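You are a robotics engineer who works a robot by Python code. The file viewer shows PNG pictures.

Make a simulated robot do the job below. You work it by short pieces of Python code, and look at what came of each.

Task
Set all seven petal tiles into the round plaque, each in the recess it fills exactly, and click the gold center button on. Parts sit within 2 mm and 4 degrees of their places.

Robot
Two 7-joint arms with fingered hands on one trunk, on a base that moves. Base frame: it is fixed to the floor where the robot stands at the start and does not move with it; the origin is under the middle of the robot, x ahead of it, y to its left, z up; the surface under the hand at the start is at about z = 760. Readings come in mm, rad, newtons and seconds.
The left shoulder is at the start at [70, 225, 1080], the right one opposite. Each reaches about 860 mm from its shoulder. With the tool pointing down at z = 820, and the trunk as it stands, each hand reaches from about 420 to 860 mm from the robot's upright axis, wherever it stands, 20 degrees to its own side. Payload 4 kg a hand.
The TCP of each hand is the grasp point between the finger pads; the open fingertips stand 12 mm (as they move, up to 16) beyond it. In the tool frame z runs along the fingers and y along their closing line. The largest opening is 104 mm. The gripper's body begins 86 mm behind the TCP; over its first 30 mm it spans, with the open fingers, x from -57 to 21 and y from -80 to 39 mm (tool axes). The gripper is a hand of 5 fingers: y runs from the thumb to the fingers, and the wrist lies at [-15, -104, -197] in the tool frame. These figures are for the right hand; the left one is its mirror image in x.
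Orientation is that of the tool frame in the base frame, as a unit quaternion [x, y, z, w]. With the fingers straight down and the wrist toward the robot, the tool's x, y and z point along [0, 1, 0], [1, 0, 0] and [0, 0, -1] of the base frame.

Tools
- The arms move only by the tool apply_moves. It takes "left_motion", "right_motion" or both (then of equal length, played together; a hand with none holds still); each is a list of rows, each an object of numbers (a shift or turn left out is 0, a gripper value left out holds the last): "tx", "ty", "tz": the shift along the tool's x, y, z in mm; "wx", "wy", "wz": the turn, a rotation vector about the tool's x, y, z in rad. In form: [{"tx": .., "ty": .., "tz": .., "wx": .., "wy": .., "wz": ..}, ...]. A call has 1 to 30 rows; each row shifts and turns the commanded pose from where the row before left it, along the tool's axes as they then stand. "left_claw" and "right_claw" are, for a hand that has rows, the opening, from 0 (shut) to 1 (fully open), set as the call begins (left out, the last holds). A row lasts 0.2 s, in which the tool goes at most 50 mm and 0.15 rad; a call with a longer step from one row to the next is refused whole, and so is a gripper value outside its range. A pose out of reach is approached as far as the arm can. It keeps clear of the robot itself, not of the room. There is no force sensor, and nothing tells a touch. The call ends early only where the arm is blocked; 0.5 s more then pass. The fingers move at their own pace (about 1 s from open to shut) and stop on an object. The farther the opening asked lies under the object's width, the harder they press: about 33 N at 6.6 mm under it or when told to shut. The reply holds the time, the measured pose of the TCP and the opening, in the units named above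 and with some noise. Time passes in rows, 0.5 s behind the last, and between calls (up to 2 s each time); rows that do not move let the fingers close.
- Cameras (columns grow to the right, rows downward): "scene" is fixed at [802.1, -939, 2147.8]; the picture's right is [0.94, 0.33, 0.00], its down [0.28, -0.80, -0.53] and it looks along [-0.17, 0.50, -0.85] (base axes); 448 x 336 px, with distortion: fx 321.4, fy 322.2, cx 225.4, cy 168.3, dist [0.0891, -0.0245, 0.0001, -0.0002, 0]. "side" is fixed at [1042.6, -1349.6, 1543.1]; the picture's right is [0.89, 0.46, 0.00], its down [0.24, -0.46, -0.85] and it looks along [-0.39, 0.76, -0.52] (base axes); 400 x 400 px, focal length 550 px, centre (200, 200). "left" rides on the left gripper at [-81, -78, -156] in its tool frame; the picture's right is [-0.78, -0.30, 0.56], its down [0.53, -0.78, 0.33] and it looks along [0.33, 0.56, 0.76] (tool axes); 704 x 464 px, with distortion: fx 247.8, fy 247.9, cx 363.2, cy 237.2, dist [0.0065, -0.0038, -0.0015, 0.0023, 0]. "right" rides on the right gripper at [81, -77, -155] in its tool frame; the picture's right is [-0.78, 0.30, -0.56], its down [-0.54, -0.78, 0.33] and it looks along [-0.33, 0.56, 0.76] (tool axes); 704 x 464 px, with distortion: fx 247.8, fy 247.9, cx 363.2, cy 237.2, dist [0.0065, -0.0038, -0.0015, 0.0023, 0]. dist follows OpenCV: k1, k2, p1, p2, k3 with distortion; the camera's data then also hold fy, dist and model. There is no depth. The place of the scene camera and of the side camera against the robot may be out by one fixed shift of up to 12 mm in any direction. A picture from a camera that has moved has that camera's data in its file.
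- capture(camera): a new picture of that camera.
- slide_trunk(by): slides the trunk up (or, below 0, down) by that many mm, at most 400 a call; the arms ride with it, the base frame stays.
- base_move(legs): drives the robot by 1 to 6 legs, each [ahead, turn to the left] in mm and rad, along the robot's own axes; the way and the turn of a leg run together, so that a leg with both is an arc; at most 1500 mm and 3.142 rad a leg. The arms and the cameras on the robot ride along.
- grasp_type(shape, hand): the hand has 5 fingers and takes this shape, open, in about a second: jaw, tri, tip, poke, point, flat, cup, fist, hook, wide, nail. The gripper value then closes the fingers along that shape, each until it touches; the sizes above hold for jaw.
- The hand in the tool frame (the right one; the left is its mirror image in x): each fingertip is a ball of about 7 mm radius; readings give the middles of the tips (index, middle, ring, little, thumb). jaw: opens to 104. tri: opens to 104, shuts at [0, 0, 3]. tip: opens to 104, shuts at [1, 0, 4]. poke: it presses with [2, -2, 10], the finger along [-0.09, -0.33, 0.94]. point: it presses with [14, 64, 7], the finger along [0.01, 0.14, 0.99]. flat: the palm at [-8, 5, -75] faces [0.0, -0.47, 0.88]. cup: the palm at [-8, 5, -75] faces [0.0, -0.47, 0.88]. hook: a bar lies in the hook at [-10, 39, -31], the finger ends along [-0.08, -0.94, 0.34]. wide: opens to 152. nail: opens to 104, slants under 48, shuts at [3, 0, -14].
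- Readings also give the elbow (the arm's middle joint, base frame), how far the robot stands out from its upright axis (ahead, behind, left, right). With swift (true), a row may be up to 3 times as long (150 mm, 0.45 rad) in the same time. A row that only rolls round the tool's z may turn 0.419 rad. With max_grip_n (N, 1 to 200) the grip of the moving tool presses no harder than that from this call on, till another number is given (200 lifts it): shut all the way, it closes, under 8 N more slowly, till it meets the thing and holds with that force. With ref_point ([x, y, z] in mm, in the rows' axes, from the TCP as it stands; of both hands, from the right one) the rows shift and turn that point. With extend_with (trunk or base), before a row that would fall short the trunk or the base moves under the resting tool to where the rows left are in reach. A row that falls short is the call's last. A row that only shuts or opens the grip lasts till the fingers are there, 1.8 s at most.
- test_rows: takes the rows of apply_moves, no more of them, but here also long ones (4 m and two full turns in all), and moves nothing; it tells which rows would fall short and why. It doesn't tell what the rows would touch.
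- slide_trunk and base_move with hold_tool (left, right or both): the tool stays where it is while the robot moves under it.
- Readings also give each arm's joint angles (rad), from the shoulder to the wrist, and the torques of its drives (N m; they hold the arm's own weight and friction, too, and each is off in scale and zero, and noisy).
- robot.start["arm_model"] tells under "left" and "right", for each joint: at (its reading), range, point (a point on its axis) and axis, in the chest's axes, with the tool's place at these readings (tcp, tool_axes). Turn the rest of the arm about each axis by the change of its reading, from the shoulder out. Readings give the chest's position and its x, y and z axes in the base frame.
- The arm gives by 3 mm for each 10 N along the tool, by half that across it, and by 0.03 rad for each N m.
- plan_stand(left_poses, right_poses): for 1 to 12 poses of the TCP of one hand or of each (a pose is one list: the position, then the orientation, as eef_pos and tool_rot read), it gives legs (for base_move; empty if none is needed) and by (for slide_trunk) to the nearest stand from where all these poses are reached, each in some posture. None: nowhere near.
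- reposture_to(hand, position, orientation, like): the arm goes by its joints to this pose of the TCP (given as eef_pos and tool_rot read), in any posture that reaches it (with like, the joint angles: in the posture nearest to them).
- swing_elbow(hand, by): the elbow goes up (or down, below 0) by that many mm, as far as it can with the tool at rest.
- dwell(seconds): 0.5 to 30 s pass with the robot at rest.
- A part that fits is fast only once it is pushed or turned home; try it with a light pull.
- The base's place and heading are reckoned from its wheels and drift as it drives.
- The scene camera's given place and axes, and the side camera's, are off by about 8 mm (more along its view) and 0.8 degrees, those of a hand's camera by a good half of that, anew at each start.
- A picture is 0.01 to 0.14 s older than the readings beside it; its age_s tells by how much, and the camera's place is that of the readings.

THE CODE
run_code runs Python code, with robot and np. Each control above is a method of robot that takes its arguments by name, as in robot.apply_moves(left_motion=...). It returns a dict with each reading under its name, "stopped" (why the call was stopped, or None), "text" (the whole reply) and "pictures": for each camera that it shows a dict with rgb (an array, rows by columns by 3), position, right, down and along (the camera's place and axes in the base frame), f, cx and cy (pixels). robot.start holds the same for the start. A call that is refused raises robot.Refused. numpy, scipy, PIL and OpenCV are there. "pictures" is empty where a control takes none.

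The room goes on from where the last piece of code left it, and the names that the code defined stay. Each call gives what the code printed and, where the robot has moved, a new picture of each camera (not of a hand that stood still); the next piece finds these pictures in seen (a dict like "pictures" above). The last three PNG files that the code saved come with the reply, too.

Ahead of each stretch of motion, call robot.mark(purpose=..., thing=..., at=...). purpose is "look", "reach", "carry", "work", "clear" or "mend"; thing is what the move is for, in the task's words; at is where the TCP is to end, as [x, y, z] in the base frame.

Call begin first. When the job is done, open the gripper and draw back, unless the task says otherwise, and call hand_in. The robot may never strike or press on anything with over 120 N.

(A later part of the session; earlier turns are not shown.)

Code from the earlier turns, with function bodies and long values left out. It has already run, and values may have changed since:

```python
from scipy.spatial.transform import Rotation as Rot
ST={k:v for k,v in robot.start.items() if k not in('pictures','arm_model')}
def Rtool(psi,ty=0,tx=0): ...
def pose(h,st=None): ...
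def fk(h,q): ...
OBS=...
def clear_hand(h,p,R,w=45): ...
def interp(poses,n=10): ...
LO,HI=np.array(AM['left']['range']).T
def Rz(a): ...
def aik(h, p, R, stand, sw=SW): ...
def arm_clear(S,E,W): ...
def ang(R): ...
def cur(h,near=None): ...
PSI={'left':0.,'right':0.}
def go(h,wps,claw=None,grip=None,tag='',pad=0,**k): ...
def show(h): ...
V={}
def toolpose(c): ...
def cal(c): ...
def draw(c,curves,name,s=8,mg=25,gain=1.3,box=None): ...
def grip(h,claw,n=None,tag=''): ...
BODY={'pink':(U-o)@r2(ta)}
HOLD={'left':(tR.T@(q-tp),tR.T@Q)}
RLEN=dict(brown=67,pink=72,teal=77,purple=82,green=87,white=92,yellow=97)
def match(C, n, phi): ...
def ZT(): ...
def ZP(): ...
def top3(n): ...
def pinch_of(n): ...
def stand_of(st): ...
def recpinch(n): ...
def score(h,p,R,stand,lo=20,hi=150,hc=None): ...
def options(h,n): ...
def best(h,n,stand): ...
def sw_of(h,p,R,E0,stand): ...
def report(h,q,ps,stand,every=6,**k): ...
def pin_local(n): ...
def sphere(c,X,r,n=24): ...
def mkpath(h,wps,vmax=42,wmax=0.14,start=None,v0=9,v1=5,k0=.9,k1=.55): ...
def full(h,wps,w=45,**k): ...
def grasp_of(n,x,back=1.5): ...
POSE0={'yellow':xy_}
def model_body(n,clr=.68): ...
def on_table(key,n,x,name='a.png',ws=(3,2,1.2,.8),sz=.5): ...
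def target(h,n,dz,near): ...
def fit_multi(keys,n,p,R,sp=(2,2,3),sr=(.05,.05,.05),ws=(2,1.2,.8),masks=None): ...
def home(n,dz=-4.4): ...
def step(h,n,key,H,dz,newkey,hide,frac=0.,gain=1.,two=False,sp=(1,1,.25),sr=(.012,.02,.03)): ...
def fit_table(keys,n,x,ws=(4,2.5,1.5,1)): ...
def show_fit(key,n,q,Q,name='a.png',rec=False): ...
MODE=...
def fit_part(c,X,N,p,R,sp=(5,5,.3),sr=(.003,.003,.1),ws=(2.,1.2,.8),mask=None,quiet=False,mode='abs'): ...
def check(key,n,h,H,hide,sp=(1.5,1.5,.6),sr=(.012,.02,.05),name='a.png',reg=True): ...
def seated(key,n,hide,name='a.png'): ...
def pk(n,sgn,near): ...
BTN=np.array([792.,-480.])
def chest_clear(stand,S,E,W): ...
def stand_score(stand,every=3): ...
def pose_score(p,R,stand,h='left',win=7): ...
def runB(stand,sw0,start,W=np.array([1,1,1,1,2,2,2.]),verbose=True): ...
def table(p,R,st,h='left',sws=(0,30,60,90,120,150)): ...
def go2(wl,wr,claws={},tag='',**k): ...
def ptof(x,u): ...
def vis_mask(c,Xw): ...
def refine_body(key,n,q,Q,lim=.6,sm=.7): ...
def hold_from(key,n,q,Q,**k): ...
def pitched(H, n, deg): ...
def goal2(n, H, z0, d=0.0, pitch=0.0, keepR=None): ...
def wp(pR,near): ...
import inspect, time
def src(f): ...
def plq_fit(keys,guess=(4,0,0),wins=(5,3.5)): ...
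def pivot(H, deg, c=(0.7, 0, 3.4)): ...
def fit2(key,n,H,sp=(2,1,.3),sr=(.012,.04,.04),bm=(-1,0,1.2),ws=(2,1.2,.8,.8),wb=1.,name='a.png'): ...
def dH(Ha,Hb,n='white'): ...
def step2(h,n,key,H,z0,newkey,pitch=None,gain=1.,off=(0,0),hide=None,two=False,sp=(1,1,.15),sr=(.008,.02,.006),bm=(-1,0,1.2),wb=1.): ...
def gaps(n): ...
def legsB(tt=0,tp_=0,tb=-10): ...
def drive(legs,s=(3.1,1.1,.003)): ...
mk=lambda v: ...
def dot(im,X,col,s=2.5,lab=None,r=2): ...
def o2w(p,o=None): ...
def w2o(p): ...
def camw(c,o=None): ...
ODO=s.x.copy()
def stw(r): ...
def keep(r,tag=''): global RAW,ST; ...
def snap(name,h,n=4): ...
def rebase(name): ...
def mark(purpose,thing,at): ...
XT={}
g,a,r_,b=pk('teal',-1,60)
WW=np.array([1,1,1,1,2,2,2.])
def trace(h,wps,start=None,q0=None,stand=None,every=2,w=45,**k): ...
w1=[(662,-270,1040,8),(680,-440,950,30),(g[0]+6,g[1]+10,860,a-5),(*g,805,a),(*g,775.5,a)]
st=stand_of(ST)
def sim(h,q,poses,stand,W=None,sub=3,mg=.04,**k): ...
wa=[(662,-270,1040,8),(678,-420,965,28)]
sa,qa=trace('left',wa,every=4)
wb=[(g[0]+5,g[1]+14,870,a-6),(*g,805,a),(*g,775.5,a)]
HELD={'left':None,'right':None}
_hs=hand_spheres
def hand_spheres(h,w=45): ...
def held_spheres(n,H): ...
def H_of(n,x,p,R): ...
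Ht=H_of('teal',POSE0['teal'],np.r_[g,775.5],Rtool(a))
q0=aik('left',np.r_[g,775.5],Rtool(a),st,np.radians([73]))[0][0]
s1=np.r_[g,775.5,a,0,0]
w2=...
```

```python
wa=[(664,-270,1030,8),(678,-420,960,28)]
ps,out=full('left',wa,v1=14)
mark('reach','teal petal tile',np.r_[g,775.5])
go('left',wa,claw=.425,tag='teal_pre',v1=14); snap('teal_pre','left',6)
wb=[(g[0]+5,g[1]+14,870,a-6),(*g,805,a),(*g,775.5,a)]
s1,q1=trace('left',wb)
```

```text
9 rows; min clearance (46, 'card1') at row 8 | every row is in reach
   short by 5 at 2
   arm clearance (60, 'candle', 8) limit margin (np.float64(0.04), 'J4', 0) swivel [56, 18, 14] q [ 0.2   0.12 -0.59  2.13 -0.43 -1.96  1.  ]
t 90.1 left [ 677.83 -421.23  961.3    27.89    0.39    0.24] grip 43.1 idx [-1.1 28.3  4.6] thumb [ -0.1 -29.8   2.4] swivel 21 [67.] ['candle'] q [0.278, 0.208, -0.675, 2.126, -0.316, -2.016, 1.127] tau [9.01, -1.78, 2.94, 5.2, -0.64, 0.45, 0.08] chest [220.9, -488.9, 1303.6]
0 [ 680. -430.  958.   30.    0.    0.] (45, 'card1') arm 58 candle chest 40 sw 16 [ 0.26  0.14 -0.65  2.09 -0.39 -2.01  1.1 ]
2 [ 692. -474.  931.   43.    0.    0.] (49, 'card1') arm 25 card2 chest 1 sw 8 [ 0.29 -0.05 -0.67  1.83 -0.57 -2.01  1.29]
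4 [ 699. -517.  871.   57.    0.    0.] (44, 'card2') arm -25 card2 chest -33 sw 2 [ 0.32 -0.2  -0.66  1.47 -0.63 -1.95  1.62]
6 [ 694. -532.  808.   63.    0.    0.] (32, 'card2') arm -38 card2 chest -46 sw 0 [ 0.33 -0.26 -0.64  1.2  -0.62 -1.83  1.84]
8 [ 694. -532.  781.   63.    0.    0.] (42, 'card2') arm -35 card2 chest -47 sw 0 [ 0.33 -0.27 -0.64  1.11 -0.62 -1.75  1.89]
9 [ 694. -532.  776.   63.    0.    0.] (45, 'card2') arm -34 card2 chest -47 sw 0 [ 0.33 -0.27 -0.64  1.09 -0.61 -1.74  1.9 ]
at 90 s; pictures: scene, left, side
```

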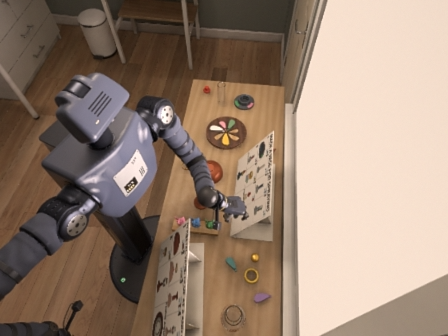

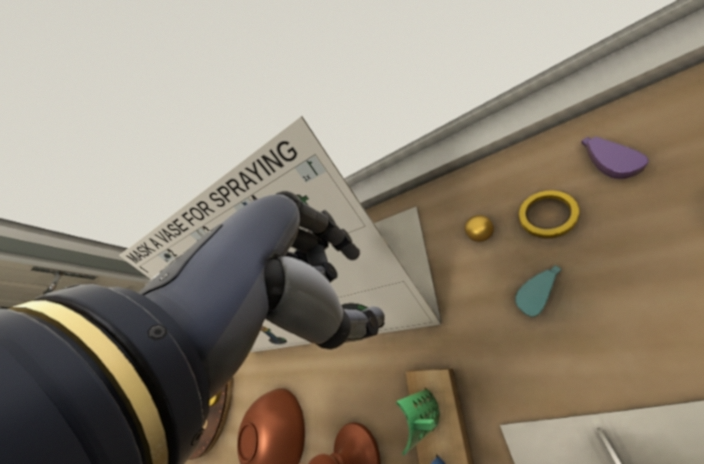

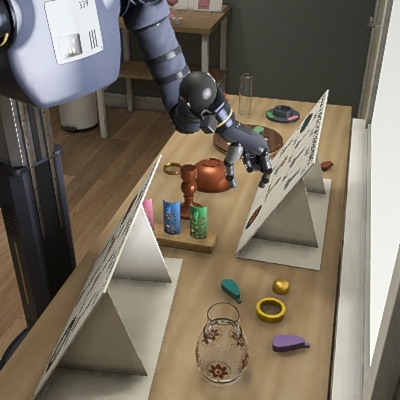

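```python
st=stand_of(ST); table(*pose('left'),st,sws=(21,30,45,60,75,90))
def jline(h,q0,q1,stand,n=9):
    Rc=Rz(np.radians(stand[2])); c=np.array([stand[0],stand[1],stand[3]])
    for t in np.linspace(0,1,n):
        q=np.array(q0)*(1-t)+np.array(q1)*t; p,R,pts,_=fk(h,q); p=Rc@p+c; R=Rc@R; pts=pts@Rc.T+c; cc,k=arm_clear(pts[1],pts[3][None],pts[5])
        print('  ',p.round(),np.round(ang(R)),clear_hand(h,p,R),round(cc[0]),k[0],round(chest_clear(stand,pts[1],pts[3][None],pts[5])[0]))
for tgt in ((678,-421,961,28),(690,-480,915,45)):
    q1=aik('left',np.array(tgt[:3],float),Rtool(tgt[3]),st,np.radians([82]))[0][0]; print(tgt,q1.round(2)); jline('left',ST['left_joint angles'],q1,st)
c=cal(V['teal_pre'])
for n in ('teal','purple'):
    x=POSE0[n]; Xn,Nn=top3(n); q,Q=fit_part(c,Xn,Nn,np.r_[x[:2],ZT()],Rz(x[2]),sp=(5,5,.2),sr=(.002,.002,.06),ws=(5,3,2,1.5),mode=MODE[n]); XT[n]=np.r_[q[:2],np.arctan2(Q[1,0],Q[0,0])]; print(n,XT[n],x,grasp_of(n,XT[n],2.5))
draw(c,[(np.r_[XT[n][:2],ZT()]+top3(n)[0]@Rz(XT[n][2]).T,(255,255,0)) for n in XT]+[(np.array([np.r_[BTN,770]]),(255,0,0))],'a.png',s=6,mg=22);
```

```text
21 [ 0.28  0.21 -0.67  2.13 -0.32 -2.02  1.12] [ 435. -237.  995.] 67 candle chest 53
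    30 [ 0.37  0.3  -0.78  2.13 -0.18 -2.06  1.27] [ 463. -210. 1012.] 89 candle chest 71
    45 [ 0.56  0.45 -0.99  2.13  0.06 -2.07  1.54] [ 510. -175. 1050.] 107 card2 chest 98
    60 [ 0.78  0.55 -1.23  2.13  0.3  -2.03  1.8 ] [ 553. -154. 1101.] 109 card2 chest 119
    75 [ 1.04  0.59 -1.51  2.13  0.51 -1.93  2.04] [ 591. -147. 1160.] 109 card2 chest 133
    90 [ 1.3   0.57 -1.8   2.13  0.69 -1.8   2.24] [ 620. -156. 1224.] 109 card2 chest 137
(678, -421, 961, 28) [ 1.16  0.59 -1.65  2.13  0.59 -1.87  2.14]
   [ 678. -421.  960.] [28.  0.  0.] (46, 'card1') 68 candle 54
   [ 685. -453.  975.] [24. -4. -1.] (59, 'card1') 80 candle 62
   [ 687. -476.  984.] [21. -6. -2.] (79, 'card1') 98 card2 71
   [ 685. -491.  988.] [18. -7. -3.] (94, 'card1') 102 card2 83
   [ 681. -495.  986.] [17. -7. -2.] (94, 'card2') 106 card2 94
   [ 678. -490.  981.] [17. -6. -2.] (92, 'card2') 107 card2 106
   [ 677. -475.  974.] [19. -5. -1.] (80, 'card1') 106 card2 117
   [ 677. -452.  967.] [23. -2. -0.] (61, 'card1') 105 card2 127
   [ 678. -421.  961.] [28. -0. -0.] (47, 'card1') 108 card2 136
(690, -480, 915, 45) [ 1.16  0.31 -1.71  1.78  0.72 -1.91  2.44]
   [ 678. -421.  960.] [28.  0.  0.] (46, 'card1') 68 candle 54
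   [ 680. -467.  964.] [25. -4.  1.] (66, 'card1') 74 candle 55
   [ 677. -503.  964.] [24. -6.  3.] (86, 'card2') 79 card2 58
   [ 671. -527.  960.] [23. -7.  4.] (76, 'card2') 76 card2 63
   [ 666. -540.  952.] [24. -7.  5.] (67, 'card2') 75 card2 70
   [ 665. -541.  941.] [27. -6.  6.] (60, 'card2') 74 card2 78
   [ 667. -530.  930.] [31. -4.  5.] (56, 'card2') 73 card2 86
   [ 676. -510.  920.] [37. -1.  3.] (57, 'card2') 67 card2 94
   [ 690. -480.  915.] [45. -0. -0.] (48, 'card1') 68 card2 101
  fit d [-0.33  1.97  0.11] [-0.01 -0.03 -0.4 ] ± [0.09 0.06 0.19] [0.11 0.11 0.15] mad 0.10 n 135 out 10
teal [ 736.51  -566.017    2.425] [ 737.04  -567.739    2.432] (array([ 693.548, -529.723]), np.float64(152.94748027949686), np.float64(28.143374890759905))
  fit d [-0.79  1.72  0.02] [ 0.01 -0.03 -0.38] ± [0.14 0.07 0.19] [0.11 0.11 0.17] mad 0.09 n 135 out 0
purple [ 901.97  -600.456   -2.713] [ 902.613 -601.892   -2.706] (array([ 848.283, -626.527]), np.float64(-141.94571439419974), np.float64(29.337799979455223))
at 90 s; pictures: a.png
```

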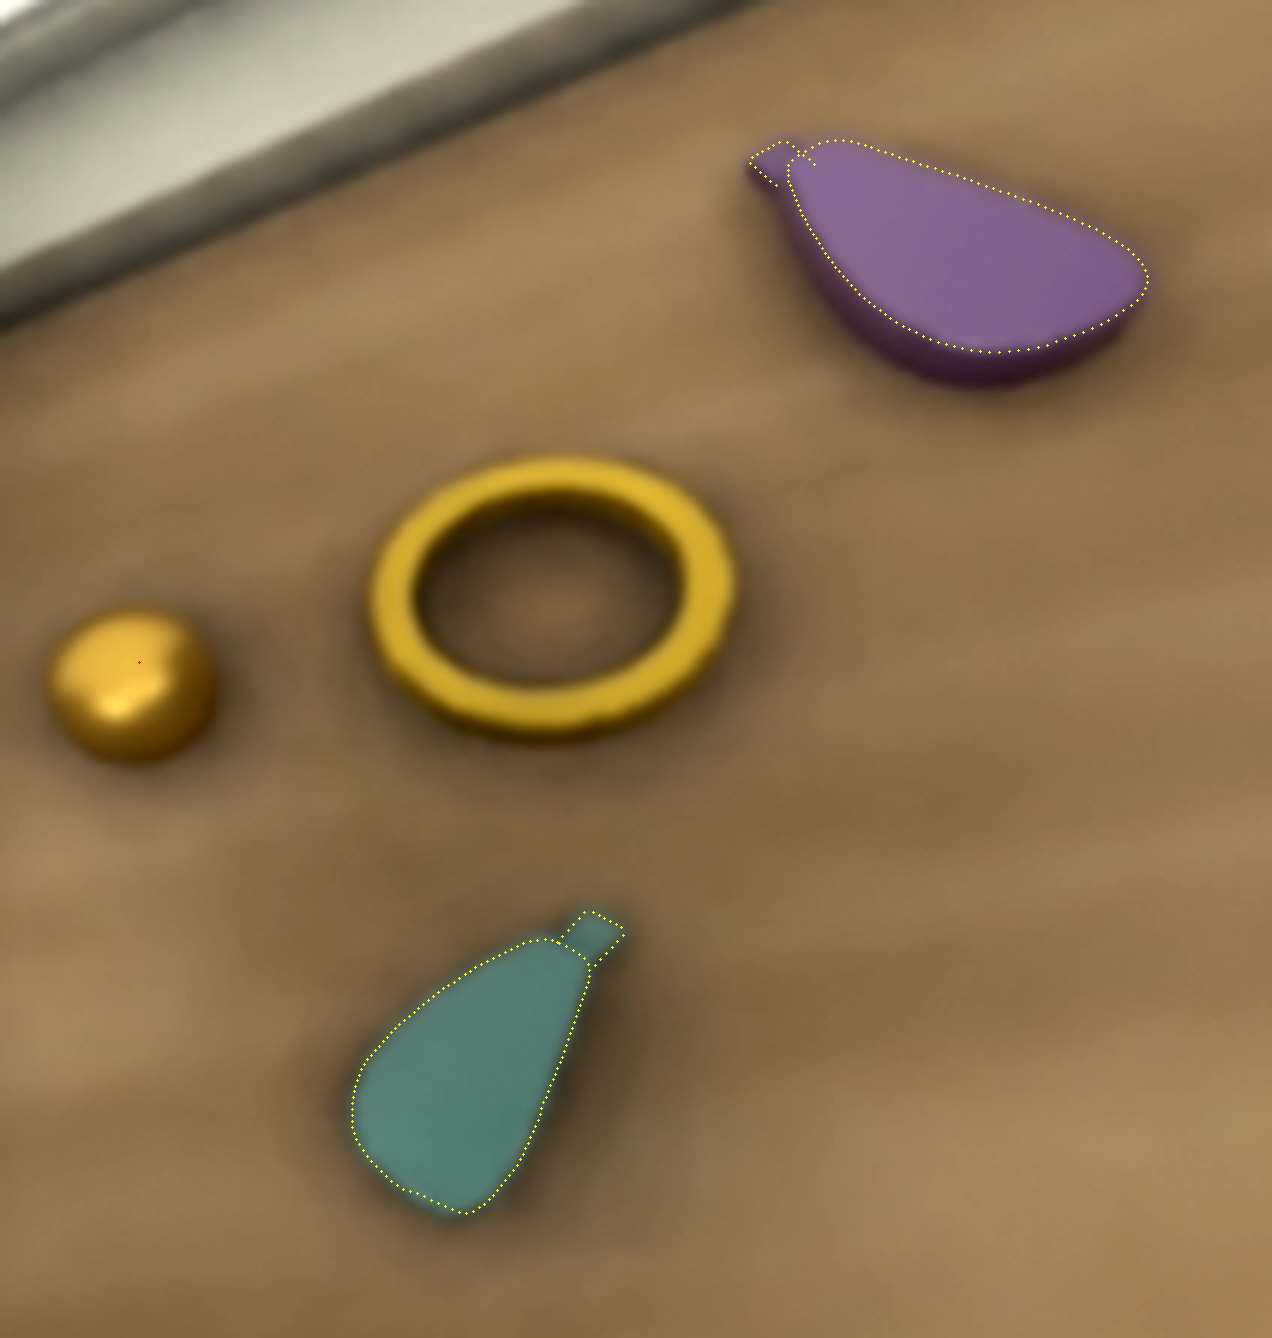

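```python
POSE0.update(XT); g,a,r_,b=pk('teal',-1,60)
for tgt in ((698,-505,890,50),(698,-520,860,57)):
    q1=aik('left',np.array(tgt[:3],float),Rtool(tgt[3]),st,np.radians([84]))[0][0]; print(tgt,q1.round(2)); jline('left',ST['left_joint angles'],q1,st,n=11)
```

```text
(698, -505, 890, 50) [ 1.16  0.19 -1.76  1.61  0.77 -1.86  2.51]
   [ 678. -421.  960.] [28.  0.  0.] (46, 'card1') 68 candle 54
   [ 679. -464.  959.] [26. -3.  2.] (63, 'card1') 70 candle 52
   [ 676. -501.  956.] [24. -5.  3.] (83, 'card2') 72 card2 52
   [ 671. -529.  951.] [24. -7.  5.] (73, 'card2') 66 card2 53
   [ 665. -549.  944.] [24. -7.  7.] (63, 'card2') 62 card2 57
   [ 660. -561.  934.] [26. -6.  8.] (53, 'card2') 60 card2 61
   [ 659. -565.  922.] [28. -5.  8.] (46, 'card2') 60 card2 66
   [ 661. -560.  911.] [32. -3.  8.] (40, 'card2') 57 card2 71
   [ 668. -548.  901.] [37. -1.  6.] (40, 'card2') 50 card2 77
   [ 681. -529.  894.] [43. -0.  4.] (45, 'card2') 47 card2 82
   [ 698. -505.  890.] [50. -0. -0.] (51, 'card2') 53 card2 87
(698, -520, 860, 57) [ 1.12  0.1  -1.79  1.44  0.81 -1.83  2.6 ]
   [ 678. -421.  960.] [28.  0.  0.] (46, 'card1') 68 candle 54
   [ 677. -468.  954.] [26. -3.  3.] (63, 'card1') 68 candle 50
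   [ 672. -507.  946.] [25. -5.  5.] (76, 'card2') 64 card2 48
   [ 665. -539.  936.] [25. -6.  7.] (63, 'card2') 54 card2 48
   [ 657. -561.  924.] [26. -6.  9.] (50, 'card2') 46 card2 49
   [ 651. -574.  911.] [28. -5. 10.] (37, 'card2') 43 card2 52
   [ 649. -578.  897.] [32. -3. 11.] (27, 'card2') 42 card2 55
   [ 652. -574.  883.] [36. -1. 10.] (22, 'card2') 34 card2 60
   [ 661. -562.  871.] [42.  0.  8.] (24, 'card2') 26 card2 64
   [ 677. -544.  863.] [49.  1.  4.] (25, 'card2') 27 card2 69
   [ 698. -520.  860.] [57. -0. -0.] (37, 'card2') 39 card2 73
at 90 s; pictures: none, as the robot has not moved
```

```python
def repost(h,tgt,sw,tag=''):
    p=np.array(tgt[:3],float); R=Rtool(*tgt[3:]); q1=aik(h,p,R,stand_of(ST),np.radians([sw]))[0][0]
    r=keep(robot.reposture_to(hand=h,position=[float(v) for v in w2o(p)],orientation=[float(v) for v in Rot.from_matrix(Rz(-ODO[2])@R).as_quat()],like=[float(v) for v in q1]),tag)
    print(r['stopped'],r['text'].split('\n')[0][:200]); PSI[h]=cur(h,tgt[3])[3]; show(h)
mark('reach','teal petal tile',np.r_[g,775.5])
repost('left',(690,-480,915,45),86,'teal_pre2'); snap('teal_pre2','left',6)
Hx,x=on_table('teal_pre2','teal',POSE0['teal']); POSE0['teal']=x; g,a,r_,b=pk('teal',-1,60); print(g,a)
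wb=[(g[0]+4,g[1]+8,850,a-4),(*g,800,a),(*g,775.6,a)]
s1,q1=trace('left',wb)
```

```text
None t: 92.7
t 92.7 left [ 689.93 -479.43  914.9    44.72    0.      0.  ] grip 43.1 idx [-1.1 28.3  4.6] thumb [ -0.1 -29.8   2.4] swivel 92 [68.] ['card2'] q [1.281, 0.281, -1.864, 1.784, 0.838, -1.813, 2.536] tau [14.91, -0.51, 7.29, 2.12, -0.54, -0.68, 0.02] chest [221.1, -488.9, 1305.4]
  fit d [-0.07 -0.75  0.12] [-0.01 -0.01  0.15] ± [0.08 0.1  0.4 ] [0.11 0.11 0.16] mad 0.10 n 138 out 5
  pose [ 736.5 -566.7] 139.10 z 760.12 widest in tool [-36.6 -33.7 155.2] phi 153.1
[ 693.463 -530.493] 63.09644979127876
0 [ 692. -488.  906.   47.    0.    0.] (51, 'card1') arm 62 card2 chest 98 sw 90 [ 1.26  0.24 -1.86  1.72  0.85 -1.82  2.56]
2 [ 697. -524.  845.   60.    0.    0.] (33, 'card2') arm 35 card2 chest 68 sw 88 [ 1.14  0.06 -1.86  1.36  0.88 -1.77  2.66]
4 [ 693. -530.  793.   63.    0.    0.] (36, 'card2') arm 36 card2 chest 52 sw 86 [ 1.04 -0.02 -1.89  1.16  0.85 -1.68  2.67]
6 [ 693. -530.  776.   63.    0.    0.] (44, 'card2') arm 37 card2 chest 46 sw 86 [ 1.01 -0.05 -1.91  1.09  0.84 -1.64  2.65]
at 93 s; pictures: scene, left, side, a.png
```

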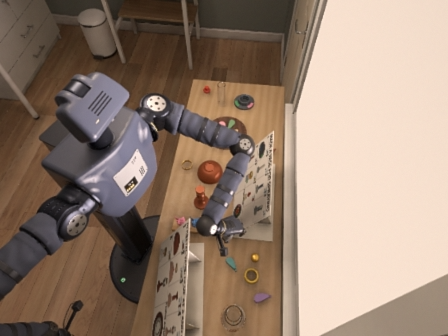

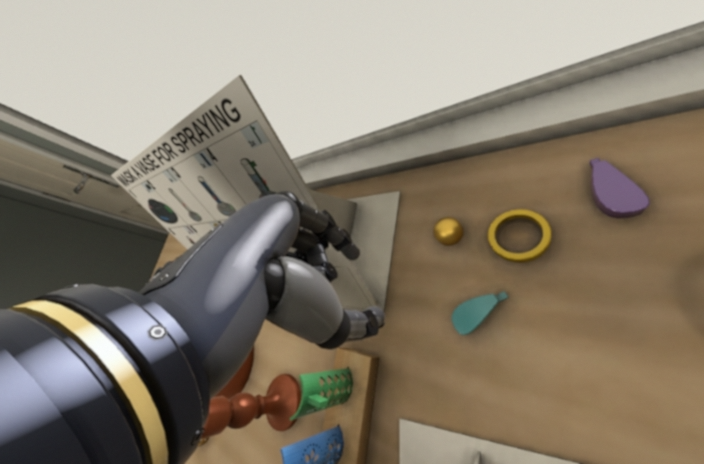

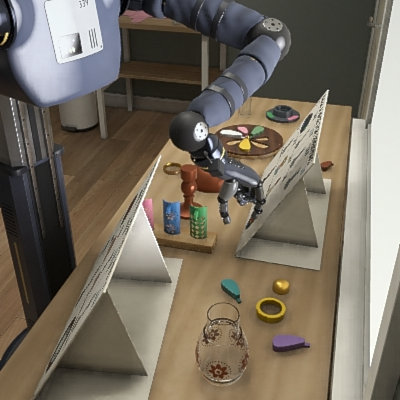

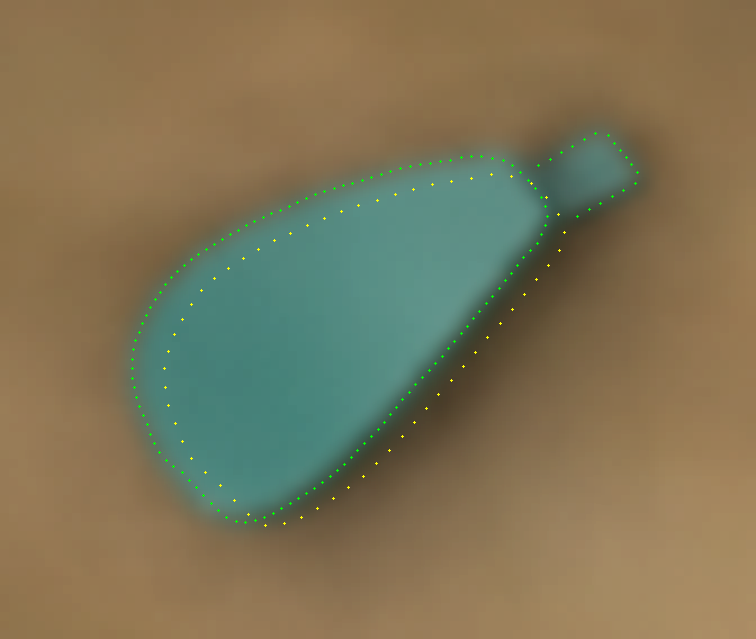

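```python
go('left',wb,tag='teal_at'); snap('teal_at','left',6)
Hx,x=on_table('teal_at','teal',POSE0['teal'],sz=1.); print(ZT(),toolpose(V['teal_at'])[0])
```

```text
t 94.4 left [ 693.83 -530.63  776.6    63.51    0.11    0.03] grip 43.1 idx [-1.1 28.3  4.6] thumb [ -0.1 -29.8   2.4] swivel 84 [38.] ['card2'] q [0.986, -0.037, -1.848, 1.089, 0.787, -1.676, 2.632] tau [14.41, -3.62, 4.77, 2.56, -0.46, -0.52, 0.08] chest [221.0, -487.5, 1303.1]
  fit d [-0.36  0.68 -1.  ] [-0.05  0.07 -0.58] ± [0.09 0.24 0.38] [0.11 0.11 0.16] mad 0.28 n 138 out 12
  pose [ 735.8 -566.4] 138.52 z 758.98 widest in tool [ 2.9  0.9 17.2] phi 152.5
759.9904196001324 [ 693.153 -530.758  776.2  ]
at 94 s; pictures: scene, left, side, a.png
```

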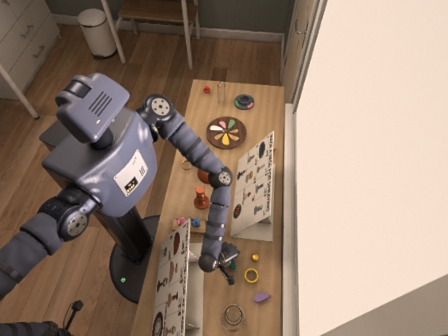

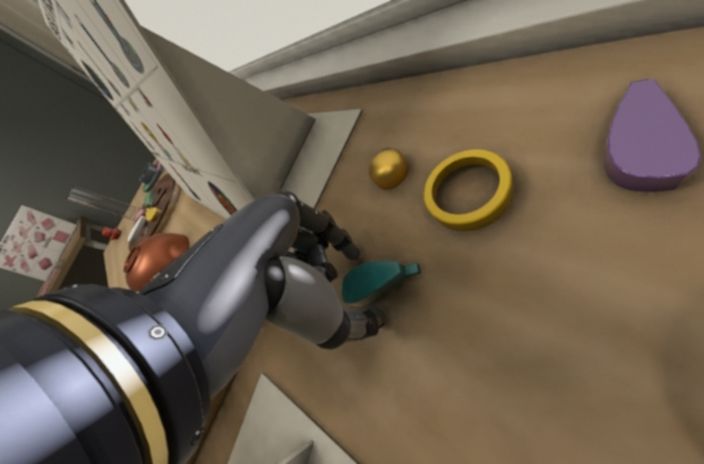

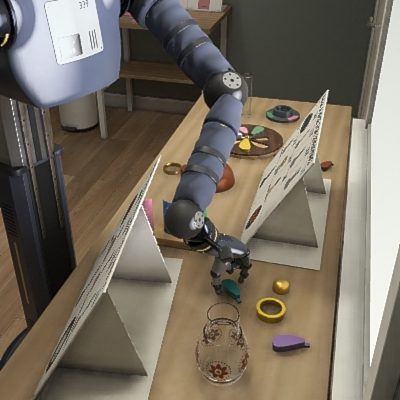

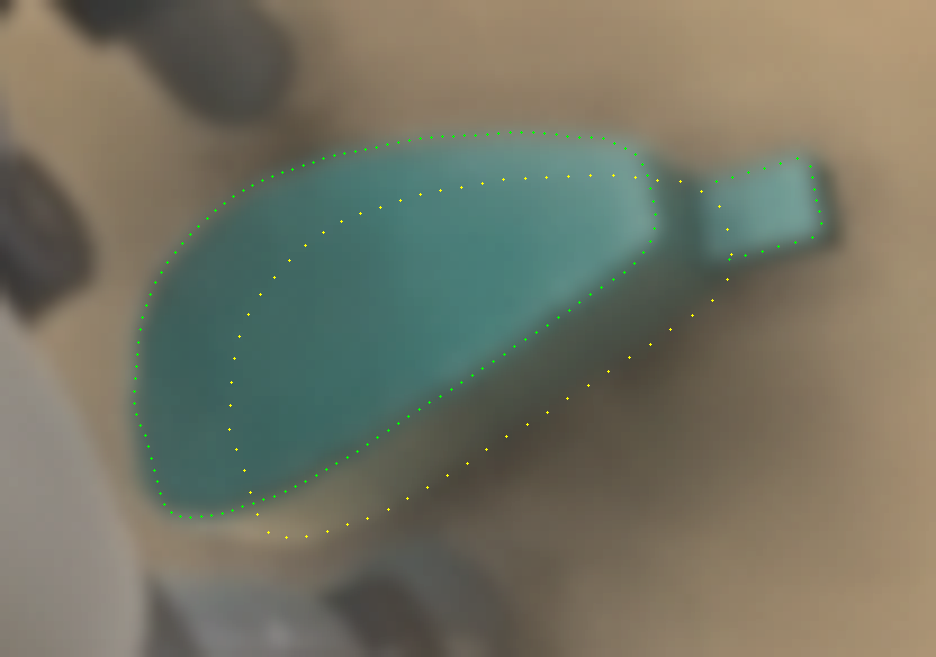

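```python
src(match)
B0=BODY['teal'].copy()
Hx,x=on_table('teal_at','teal',x,sz=.3,name=None)
tp,tR=toolpose(V['teal_at']); q,Q=tp+tR@Hx[0],tR@Hx[1]
refine_body('teal_at','teal',q,Q)
Hx,x=on_table('teal_at','teal',x,sz=.3,name='b.png'); print(np.abs(BODY['teal']-B0).max())
grip('left',0,10,tag='teal_closed'); snap('teal_closed','left',6)
HOLD['left'],x=on_table('teal_closed','teal',x,sz=.4); print(HOLD['left'])
```

```text
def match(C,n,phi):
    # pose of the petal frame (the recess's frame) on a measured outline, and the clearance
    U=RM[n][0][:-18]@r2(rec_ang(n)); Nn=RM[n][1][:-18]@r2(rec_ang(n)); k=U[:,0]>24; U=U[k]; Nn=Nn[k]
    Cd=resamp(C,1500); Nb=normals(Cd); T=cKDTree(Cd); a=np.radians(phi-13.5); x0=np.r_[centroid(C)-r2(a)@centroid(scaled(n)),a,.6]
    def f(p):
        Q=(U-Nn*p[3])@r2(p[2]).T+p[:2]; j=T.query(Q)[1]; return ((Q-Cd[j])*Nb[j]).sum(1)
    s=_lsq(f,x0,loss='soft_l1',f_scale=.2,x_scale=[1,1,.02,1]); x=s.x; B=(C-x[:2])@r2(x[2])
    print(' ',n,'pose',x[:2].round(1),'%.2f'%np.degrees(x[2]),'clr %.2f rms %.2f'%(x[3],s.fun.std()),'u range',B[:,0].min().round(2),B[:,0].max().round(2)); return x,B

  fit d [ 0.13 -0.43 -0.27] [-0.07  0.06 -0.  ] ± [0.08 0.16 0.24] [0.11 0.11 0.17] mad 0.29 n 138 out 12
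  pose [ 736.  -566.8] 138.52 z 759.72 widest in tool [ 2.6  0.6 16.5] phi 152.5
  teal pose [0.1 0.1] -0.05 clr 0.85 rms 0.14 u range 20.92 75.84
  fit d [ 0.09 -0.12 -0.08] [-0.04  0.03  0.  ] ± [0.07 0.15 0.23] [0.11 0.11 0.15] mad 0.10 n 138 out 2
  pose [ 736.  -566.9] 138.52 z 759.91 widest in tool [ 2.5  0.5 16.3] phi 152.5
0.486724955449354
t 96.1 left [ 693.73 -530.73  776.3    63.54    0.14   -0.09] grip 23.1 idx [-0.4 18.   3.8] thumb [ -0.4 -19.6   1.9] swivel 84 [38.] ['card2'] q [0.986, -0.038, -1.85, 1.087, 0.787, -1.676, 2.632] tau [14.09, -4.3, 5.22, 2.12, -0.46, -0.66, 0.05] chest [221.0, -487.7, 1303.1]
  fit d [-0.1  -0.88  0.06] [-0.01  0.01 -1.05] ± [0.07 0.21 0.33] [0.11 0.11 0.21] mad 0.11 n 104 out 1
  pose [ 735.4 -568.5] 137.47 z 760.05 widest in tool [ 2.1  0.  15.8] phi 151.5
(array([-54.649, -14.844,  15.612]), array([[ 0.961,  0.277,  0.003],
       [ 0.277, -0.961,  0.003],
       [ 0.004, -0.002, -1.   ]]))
at 96 s; pictures: scene, left, side, b.png, a.png
```

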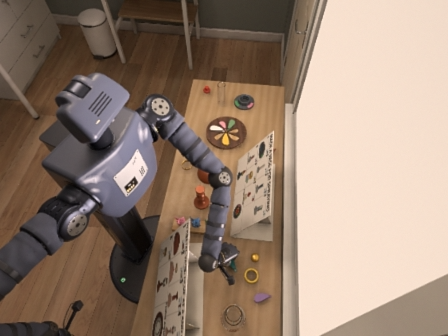

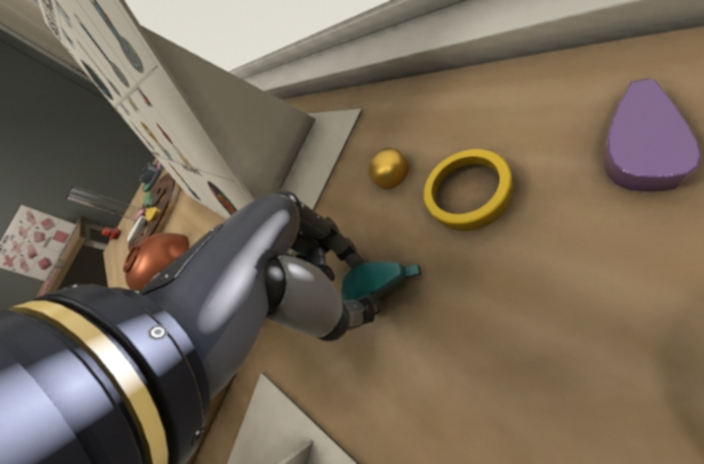

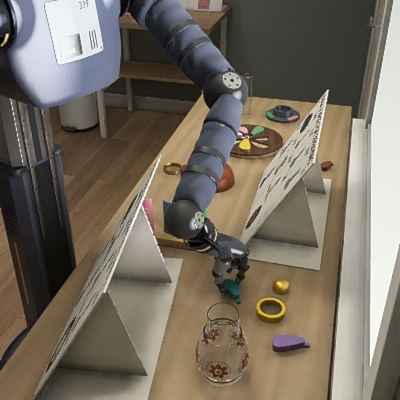

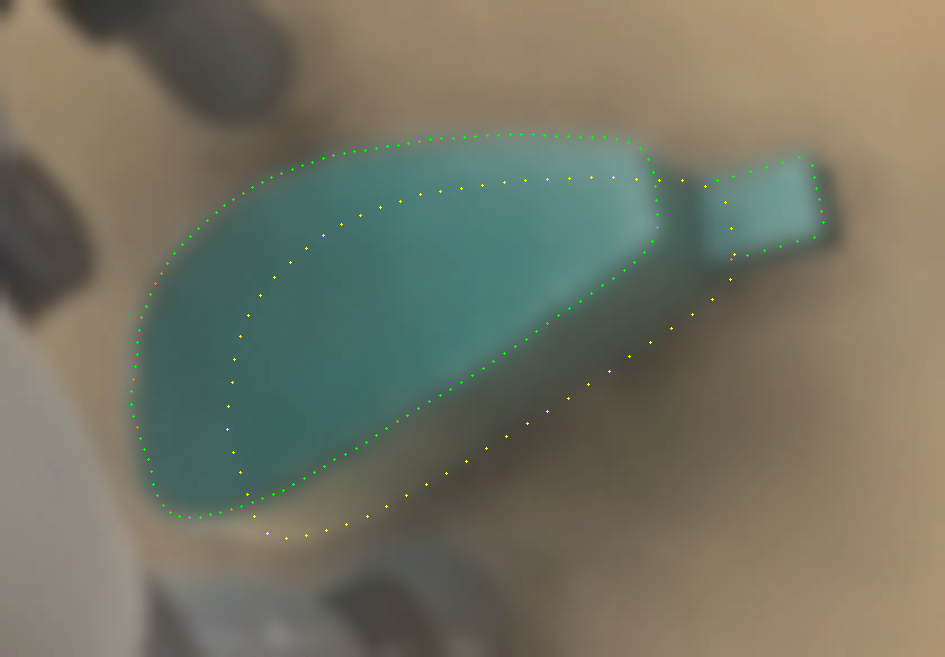

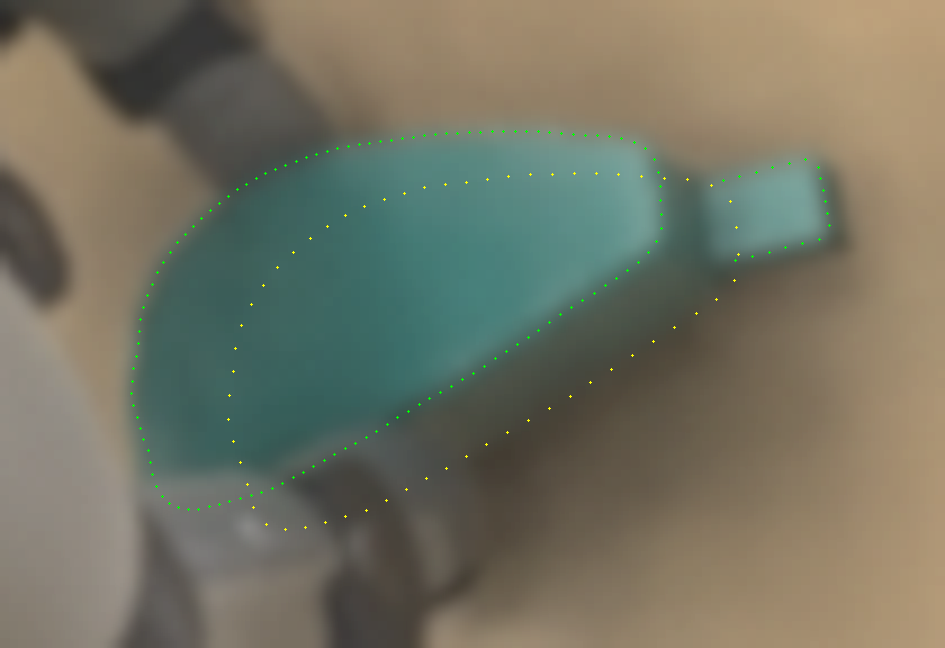

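```python
def evalpath(h,wps,s0,q0,stand,w,sub=1,**k):
    ps,out=mkpath(h,wps,start=s0,**k); Rc=Rz(np.radians(stand[2])); c=np.array([stand[0],stand[1],stand[3]]); q=np.array(q0,float); QQ=[];PP=[]
    for p,R in ps:
        pc=Rc.T@(p-c); Rr=Rc.T@R
        for fr in (.5,1,1):
            t,Q,pts,axs=fk(h,q); e=np.r_[(pc-t)/300,Rot.from_matrix(Rr@Q.T).as_rotvec()]*fr; J=np.r_[np.cross(axs,t-pts).T/300,axs.T]
            q=q+(J*WW).T@np.linalg.solve((J*WW)@J.T+1e-5*np.eye(6),e)
        QQ.append(q); PP.append(pts@Rc.T+c)
    QQ=np.array(QQ); PP=np.array(PP); S=hand_spheres(h,w)
    X=np.concatenate([p+S[:,:3]@R.T for p,R in ps]); dh=np.min([f(X) for f in OBS.values()],0).reshape(len(ps),-1)-S[:,3]; dh=dh.min(1)
    ca,_=arm_clear(PP[0,1],PP[:,3],PP[:,5][:,None]) ; ch=chest_clear(stand,PP[0,1],PP[:,3],PP[:,5][:,None])
    mg=np.minimum(QQ-LO,HI-QQ).min(1)*200; dq=np.abs(np.diff(np.r_[[q0],QQ],axis=0)).max(1)
    return dict(ps=ps,out=out,q=QQ,dh=dh,ca=ca,ch=ch,mg=mg,dq=dq)
def pcost(E):
    pen=lambda v,t:(np.clip(t-v,0,None)**2).sum()/100
    return pen(E['dh'],48)+pen(E['ca'],50)+pen(E['ch'],35)+pen(E['mg'],28)*2+(np.clip(E['dq']-.22,0,None)**2).sum()*300+len(E['ps'])*1.2+np.linalg.norm(np.diff(E['out'][:,:3],axis=0),axis=1).sum()*.02+np.abs(np.diff(E['out'][:,3:],axis=0)).sum()*.04
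def optpath(h,pre,via,post,s0=None,q0=None,w=35,it=250,seed=0,sg=(10,6,8,6,3,3),zmin=835,extra=None,**k):
    st=stand_of(ST); s0=cur(h,PSI[h]) if s0 is None else s0; q0=np.array(ST[h+'_joint angles']) if q0 is None else q0
    f6=lambda L:[np.r_[x,np.zeros(6-len(x))] for x in L]; X=np.array(f6(via)); pre,post=f6(pre),f6(post); rg=np.random.default_rng(seed)
    def F(X):
        E=evalpath(h,pre+list(X)+post,s0,q0,st,w,**k); return pcost(E)+(np.clip(zmin-X[:,2],0,None)**2).sum()+(extra(E) if extra else 0),E
    best,E=F(X); c0=best
    for i in range(it):
        Y=X+rg.normal(size=X.shape)*np.array(sg)*(rg.random(X.shape)<.3)*(1.2-i/it); c,E2=F(Y)
        if c<best: best,X,E=c,Y,E2
    print('cost %.0f -> %.0f'%(c0,best),'rows',len(E['ps']),{k:int(E[k].min()) for k in ('dh','ca','ch','mg')},'dq %.2f'%E['dq'].max(),X.round().tolist()); return [tuple(x) for x in pre+list(X.round())+post],E
Hd=pitched(HOLD['left'],'teal',-1.6); HELD['left']=held_spheres('teal',Hd)
tg=wp(goal2('teal',Hd,7,0,-.5),150); print(tg); s=cur('left',PSI['left'])
t0=time.time()
w2,E=optpath('left',[(s[0],s[1]+2,812,s[3])],[(660,-465,890,58),(605,-320,900,62),(555,-150,882,92),(480,10,850,132)],[tg+(6,-6,24,-2,0,0),tg+(0,0,9,0,0,0),tg],w=25)
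print(time.time()-t0); trace('left',w2,w=25);
```

```text
[411.98   87.83  799.955 159.134  -0.879   0.116]
cost 656 -> 287 rows 26 {'dh': 32, 'ca': 33, 'ch': 49, 'mg': -24} dq 0.22 [[657.0, -451.0, 892.0, 58.0, 6.0, 14.0], [626.0, -325.0, 900.0, 53.0, 4.0, 1.0], [535.0, -112.0, 891.0, 84.0, 5.0, 4.0], [481.0, 27.0, 883.0, 135.0, 11.0, 6.0]]
27.39147114753723
   short by 5 at 21
   short by 23 at 22
   short by 38 at 23
   short by 48 at 24
   short by 54 at 25
0 [ 694. -530.  791.   64.    0.   -0.] (35, 'yring') arm 37 card2 chest 49 sw 84 [ 1.01 -0.02 -1.84  1.15  0.8  -1.71  2.64]
2 [ 681. -504.  858.   62.    3.    6.] (55, 'card2') arm 57 card2 chest 83 sw 84 [ 1.12  0.18 -1.76  1.51  0.92 -1.79  2.64]
4 [ 653. -436.  894.   57.    6.   13.] (43, 'stenc') arm 93 card2 chest 122 sw 86 [ 1.17  0.47 -1.72  1.84  1.   -1.77  2.57]
6 [ 634. -355.  900.   53.    4.    3.] (46, 'card1') arm 76 card2 chest 136 sw 90 [ 1.17  0.63 -1.83  2.08  0.8  -1.87  2.61]
8 [ 608. -275.  899.   55.    4.    1.] (51, 'card1') arm 121 card2 chest 105 sw 96 [ 1.16  0.88 -1.91  2.24  0.68 -1.83  2.61]
10 [ 574. -199.  896.   66.    4.    2.] (58, 'card1') arm 173 candle chest 108 sw 102 [ 1.14  1.13 -1.95  2.31  0.66 -1.74  2.66]
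12 [ 540. -124.  892.   81.    5.    4.] (50, 'bowl') arm 183 candle chest 146 sw 112 [ 1.13  1.38 -1.97  2.3   0.7  -1.61  2.71]
14 [519. -66. 889.  97.   6.   5.] (51, 'bowl') arm 169 card1 chest 200 sw 118 [ 1.14  1.54 -1.96  2.21  0.85 -1.51  2.72]
16 [506. -25. 887. 113.   9.   5.] (62, 'card1') arm 143 card1 chest 218 sw 120 [ 1.16  1.62 -1.94  2.08  1.05 -1.45  2.72]
18 [490.  12. 885. 129.  11.   6.] (63, 'card1') arm 125 card1 chest 218 sw 122 [ 1.16  1.68 -1.94  1.93  1.24 -1.41  2.72]
20 [460.  49. 871. 144.   7.   4.] (109, 'bowl') arm 130 card1 chest 217 sw 128 [ 1.13  1.72 -1.99  1.84  1.31 -1.32  2.84]
22 [424.  77. 833. 155.  -1.   0.] (131, 'bowl') arm 132 card1 chest 218 sw 140 [ 1.05  1.68 -2.03  1.7   1.38 -1.23  2.94]
24 [412.  88. 807. 159.  -1.   0.] (127, 'card1') arm 129 card1 chest 218 sw 144 [ 1.05  1.67 -2.03  1.64  1.44 -1.23  2.94]
25 [412.  88. 800. 159.  -1.   0.] (124, 'card1') arm 125 card1 chest 218 sw 146 [ 1.05  1.66 -2.03  1.63  1.45 -1.23  2.94]
at 96 s; pictures: none, as the robot has not moved
```

```python
w2,E=optpath('left',[(s[0],s[1]+2,812,s[3])],[(660,-455,890,70,6,12),(612,-310,900,94,8,22),(555,-150,882,120,8,22),(480,10,850,148,4,12)],[tg+(6,-6,22,0,0,2),tg+(0,0,9,0,0,0),tg],w=25,it=350)
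trace('left',w2,w=25);
```

```text
cost 481 -> 281 rows 28 {'dh': 33, 'ca': 34, 'ch': 49, 'mg': -24} dq 0.22 [[669.0, -456.0, 903.0, 66.0, 1.0, 24.0], [611.0, -315.0, 900.0, 73.0, 10.0, 7.0], [541.0, -121.0, 891.0, 114.0, 9.0, 24.0], [481.0, 17.0, 869.0, 152.0, 32.0, 14.0]]
   short by 5 at 24
   short by 17 at 25
   short by 17 at 26
   short by 17 at 27
   short by 17 at 28
0 [ 694. -530.  790.   64.    0.   -0.] (34, 'yring') arm 37 card2 chest 49 sw 84 [ 1.01 -0.02 -1.84  1.14  0.8  -1.71  2.64]
2 [ 689. -512.  857.   64.    0.    8.] (59, 'card2') arm 61 card2 chest 83 sw 84 [ 1.12  0.18 -1.74  1.49  0.91 -1.76  2.68]
4 [ 673. -468.  901.   66.    1.   23.] (40, 'card1') arm 122 card2 chest 125 sw 84 [ 1.16  0.49 -1.64  1.8   1.05 -1.62  2.65]
6 [ 643. -392.  902.   69.    5.   16.] (40, 'stenc') arm 117 card2 chest 141 sw 86 [ 1.16  0.63 -1.68  1.95  1.06 -1.75  2.71]
8 [ 612. -317.  900.   73.   10.    7.] (47, 'card1') arm 115 card2 chest 154 sw 90 [ 1.14  0.74 -1.74  2.05  1.04 -1.87  2.76]
10 [ 585. -242.  898.   84.   10.   12.] (51, 'card1') arm 154 card1 chest 160 sw 96 [ 1.12  1.05 -1.75  2.16  1.06 -1.71  2.79]
12 [ 564. -184.  895.   98.    9.   19.] (52, 'card1') arm 147 card1 chest 191 sw 104 [ 1.09  1.33 -1.74  2.18  1.13 -1.48  2.78]
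14 [ 544. -128.  892.  112.    9.   24.] (51, 'bowl') arm 149 card1 chest 218 sw 114 [ 1.06  1.56 -1.76  2.15  1.21 -1.27  2.77]
16 [523. -75. 887. 127.  14.  23.] (47, 'bowl') arm 134 card1 chest 218 sw 120 [ 1.04  1.66 -1.78  2.02  1.4  -1.22  2.72]
18 [508. -35. 881. 139.  23.  20.] (54, 'bowl') arm 103 card1 chest 218 sw 124 [ 1.03  1.66 -1.8   1.79  1.67 -1.27  2.57]
20 [486.  10. 871. 151.  32.  15.] (74, 'bowl') arm 102 card1 chest 218 sw 132 [ 0.99  1.61 -1.85  1.51  1.92 -1.35  2.38]
22 [457.  45. 857. 156.  20.  10.] (100, 'bowl') arm 130 card1 chest 218 sw 136 [ 0.96  1.68 -1.88  1.59  1.76 -1.22  2.59]
24 [437.  64. 841. 158.   5.   6.] (118, 'bowl') arm 142 card1 chest 218 sw 140 [ 0.9   1.7  -1.91  1.7   1.5  -1.11  2.9 ]
26 [414.  86. 816. 159.  -1.   1.] (132, 'bowl') arm 139 card1 chest 218 sw 146 [ 0.8   1.61 -1.91  1.56  1.5  -1.07  2.9 ]
28 [412.  88. 800. 159.  -1.   0.] (124, 'card1') arm 130 card1 chest 218 sw 148 [ 0.21  1.56 -1.36  1.5   1.52 -1.05  2.9 ]
at 96 s; pictures: none, as the robot has not moved
```

```python
ex=lambda E:(np.clip(E['q'][:,1]-1.2,0,None)**2).sum()*800
w2,E=optpath('left',[(s[0],s[1]+2,812,s[3])],[(665,-455,885,66,0,0),(620,-320,890,80,8,0),(565,-150,878,115,10,5),(480,10,850,148,6,4)],[tg+(6,-6,22,0,0,2),tg+(0,0,9,0,0,0),tg],w=25,it=400,extra=ex,sg=(10,8,8,8,5,5))
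trace('left',w2,w=25);
wA=[(s[0],s[1]+2,812,s[3]),(660,-455,892,58,3,8),(612,-310,902,54,3,2),(585,-230,900,60,3,2)]
sA,qA=trace('left',wA,w=25,every=30)
for sw in (50,75):
    q1=aik('left',np.array([425,75,850.]),Rtool(155),st,np.radians([sw]))[0][0]; print(q1.round(2)); jline('left',qA,q1,st)
```

```text
cost 1618 -> 1126 rows 29 {'dh': -9, 'ca': 33, 'ch': 49, 'mg': -24} dq 0.15 [[670.0, -499.0, 903.0, 26.0, 11.0, 18.0], [622.0, -307.0, 897.0, 61.0, 1.0, 12.0], [556.0, -158.0, 913.0, 101.0, 12.0, 0.0], [511.0, 26.0, 835.0, 146.0, 10.0, -7.0]]
0 [ 694. -530.  791.   64.    0.   -0.] (35, 'yring') arm 37 card2 chest 49 sw 84 [ 1.01 -0.02 -1.84  1.15  0.8  -1.71  2.64]
2 [ 691. -523.  852.   56.    2.    4.] (43, 'card2') arm 45 card2 chest 74 sw 84 [ 1.12  0.11 -1.79  1.43  0.86 -1.77  2.56]
4 [ 685. -517.  881.   42.    6.   10.] (73, 'card2') arm 75 card2 chest 91 sw 86 [ 1.19  0.21 -1.76  1.57  0.93 -1.71  2.32]
6 [ 675. -506.  901.   28.   10.   17.] (73, 'card1') arm 102 card2 chest 102 sw 88 [ 1.24  0.28 -1.75  1.65  1.01 -1.66  2.05]
8 [ 652. -431.  901.   37.    7.   16.] (43, 'card1') arm 100 card2 chest 131 sw 90 [ 1.23  0.53 -1.77  1.92  0.95 -1.65  2.25]
10 [ 634. -352.  898.   52.    2.   14.] (46, 'card1') arm 118 card2 chest 149 sw 92 [ 1.19  0.78 -1.8   2.11  0.85 -1.65  2.5 ]
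12 [ 612. -281.  898.   67.    2.   10.] (44, 'card1') arm 149 card2 chest 133 sw 96 [ 1.16  0.95 -1.83  2.2   0.83 -1.69  2.7 ]
14 [ 587. -228.  905.   82.    7.    6.] (51, 'card1') arm 169 card1 chest 144 sw 98 [ 1.16  1.04 -1.82  2.2   0.97 -1.79  2.83]
16 [ 563. -177.  912.   96.   12.    1.] (60, 'card1') arm 148 card1 chest 170 sw 100 [ 1.16  1.14 -1.81  2.16  1.12 -1.83  2.9 ]
18 [ 546. -116.  904.  112.   12.   -2.] (39, 'card1') arm 119 card1 chest 206 sw 106 [ 1.14  1.28 -1.82  2.08  1.19 -1.78  2.94]
20 [535. -52. 873. 127.  11.  -5.] (5, 'card1') arm 73 card1 chest 210 sw 114 [ 1.09  1.34 -1.84  1.86  1.26 -1.66  2.94]
22 [517.  14. 839. 143.  10.  -7.] (12, 'card1') arm 35 card1 chest 212 sw 124 [ 1.02  1.37 -1.88  1.6   1.4  -1.52  2.9 ]
24 [459.  60. 829. 156.   3.  -2.] (87, 'card1') arm 89 card1 chest 210 sw 112 [-0.76  1.28  0.07  1.65  1.15 -1.58  2.94]
26 [414.  85. 817. 159.  -1.   1.] (133, 'bowl') arm 136 card1 chest 201 sw 112 [-1.01  1.13  0.32  1.68  1.02 -1.51  2.94]
28 [412.  88. 800. 159.  -1.   0.] (124, 'card1') arm 126 card1 chest 201 sw 112 [-0.92  1.14  0.2   1.62  1.01 -1.48  2.94]
0 [ 694. -530.  790.   64.    0.   -0.] (34, 'yring') arm 37 card2 chest 49 sw 84 [ 1.01 -0.02 -1.84  1.14  0.8  -1.71  2.64]
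12 [ 585. -230.  900.   60.    3.    2.] (60, 'card1') arm 161 card2 chest 94 sw 100 [ 1.16  1.04 -1.96  2.32  0.63 -1.77  2.65]
[-0.5   0.48  0.7   1.78  0.17 -2.07  2.23]
   [ 585. -231.  900.] [60.  3.  2.] (61, 'card1') 160 card2 94
   [ 628. -278.  907.] [62. -5.  5.] (38, 'card1') 142 card2 114
   [ 665. -305.  917.] [ 68. -10.   8.] (16, 'card1') 144 card2 138
   [ 693. -302.  922.] [ 77. -14.  12.] (-8, 'card1') 156 card1 157
   [ 707. -266.  917.] [ 90. -14.  16.] (-16, 'card1') 128 card1 151
   [ 696. -199.  897.] [105. -10.  17.] (-9, 'card1') 98 card1 143
   [ 649. -110.  870.] [121.  -6.  15.] (-19, 'card1') 79 card1 135
   [558. -13. 848.] [137.  -2.   9.] (13, 'card1') 87 card1 127
   [425.  75. 850.] [155.  -0.   0.] (132, 'bowl') 139 card1 118
[-0.73  0.75  0.54  1.78  0.59 -1.94  2.58]
   [ 585. -231.  900.] [60.  3.  2.] (61, 'card1') 160 card2 94
   [ 603. -262.  891.] [65. -1.  6.] (46, 'card1') 146 card2 110
   [ 617. -276.  883.] [74. -3. 11.] (30, 'card1') 147 card2 130
   [ 625. -268.  872.] [84. -3. 15.] (12, 'card1') 149 card1 148
   [ 625. -237.  858.] [97. -1. 17.] (-5, 'card1') 123 card1 168
   [ 608. -181.  841.] [110.   2.  16.] (-5, 'card1') 100 card1 167
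   [ 570. -106.  827.] [125.   4.  13.] (-4, 'card1') 88 card1 164
   [508. -17. 827.] [140.   3.   7.] (41, 'card1') 98 card1 162
   [425.  75. 850.] [155.  -0.   0.] (132, 'bowl') 139 card1 159
at 96 s; pictures: none, as the robot has not moved
```

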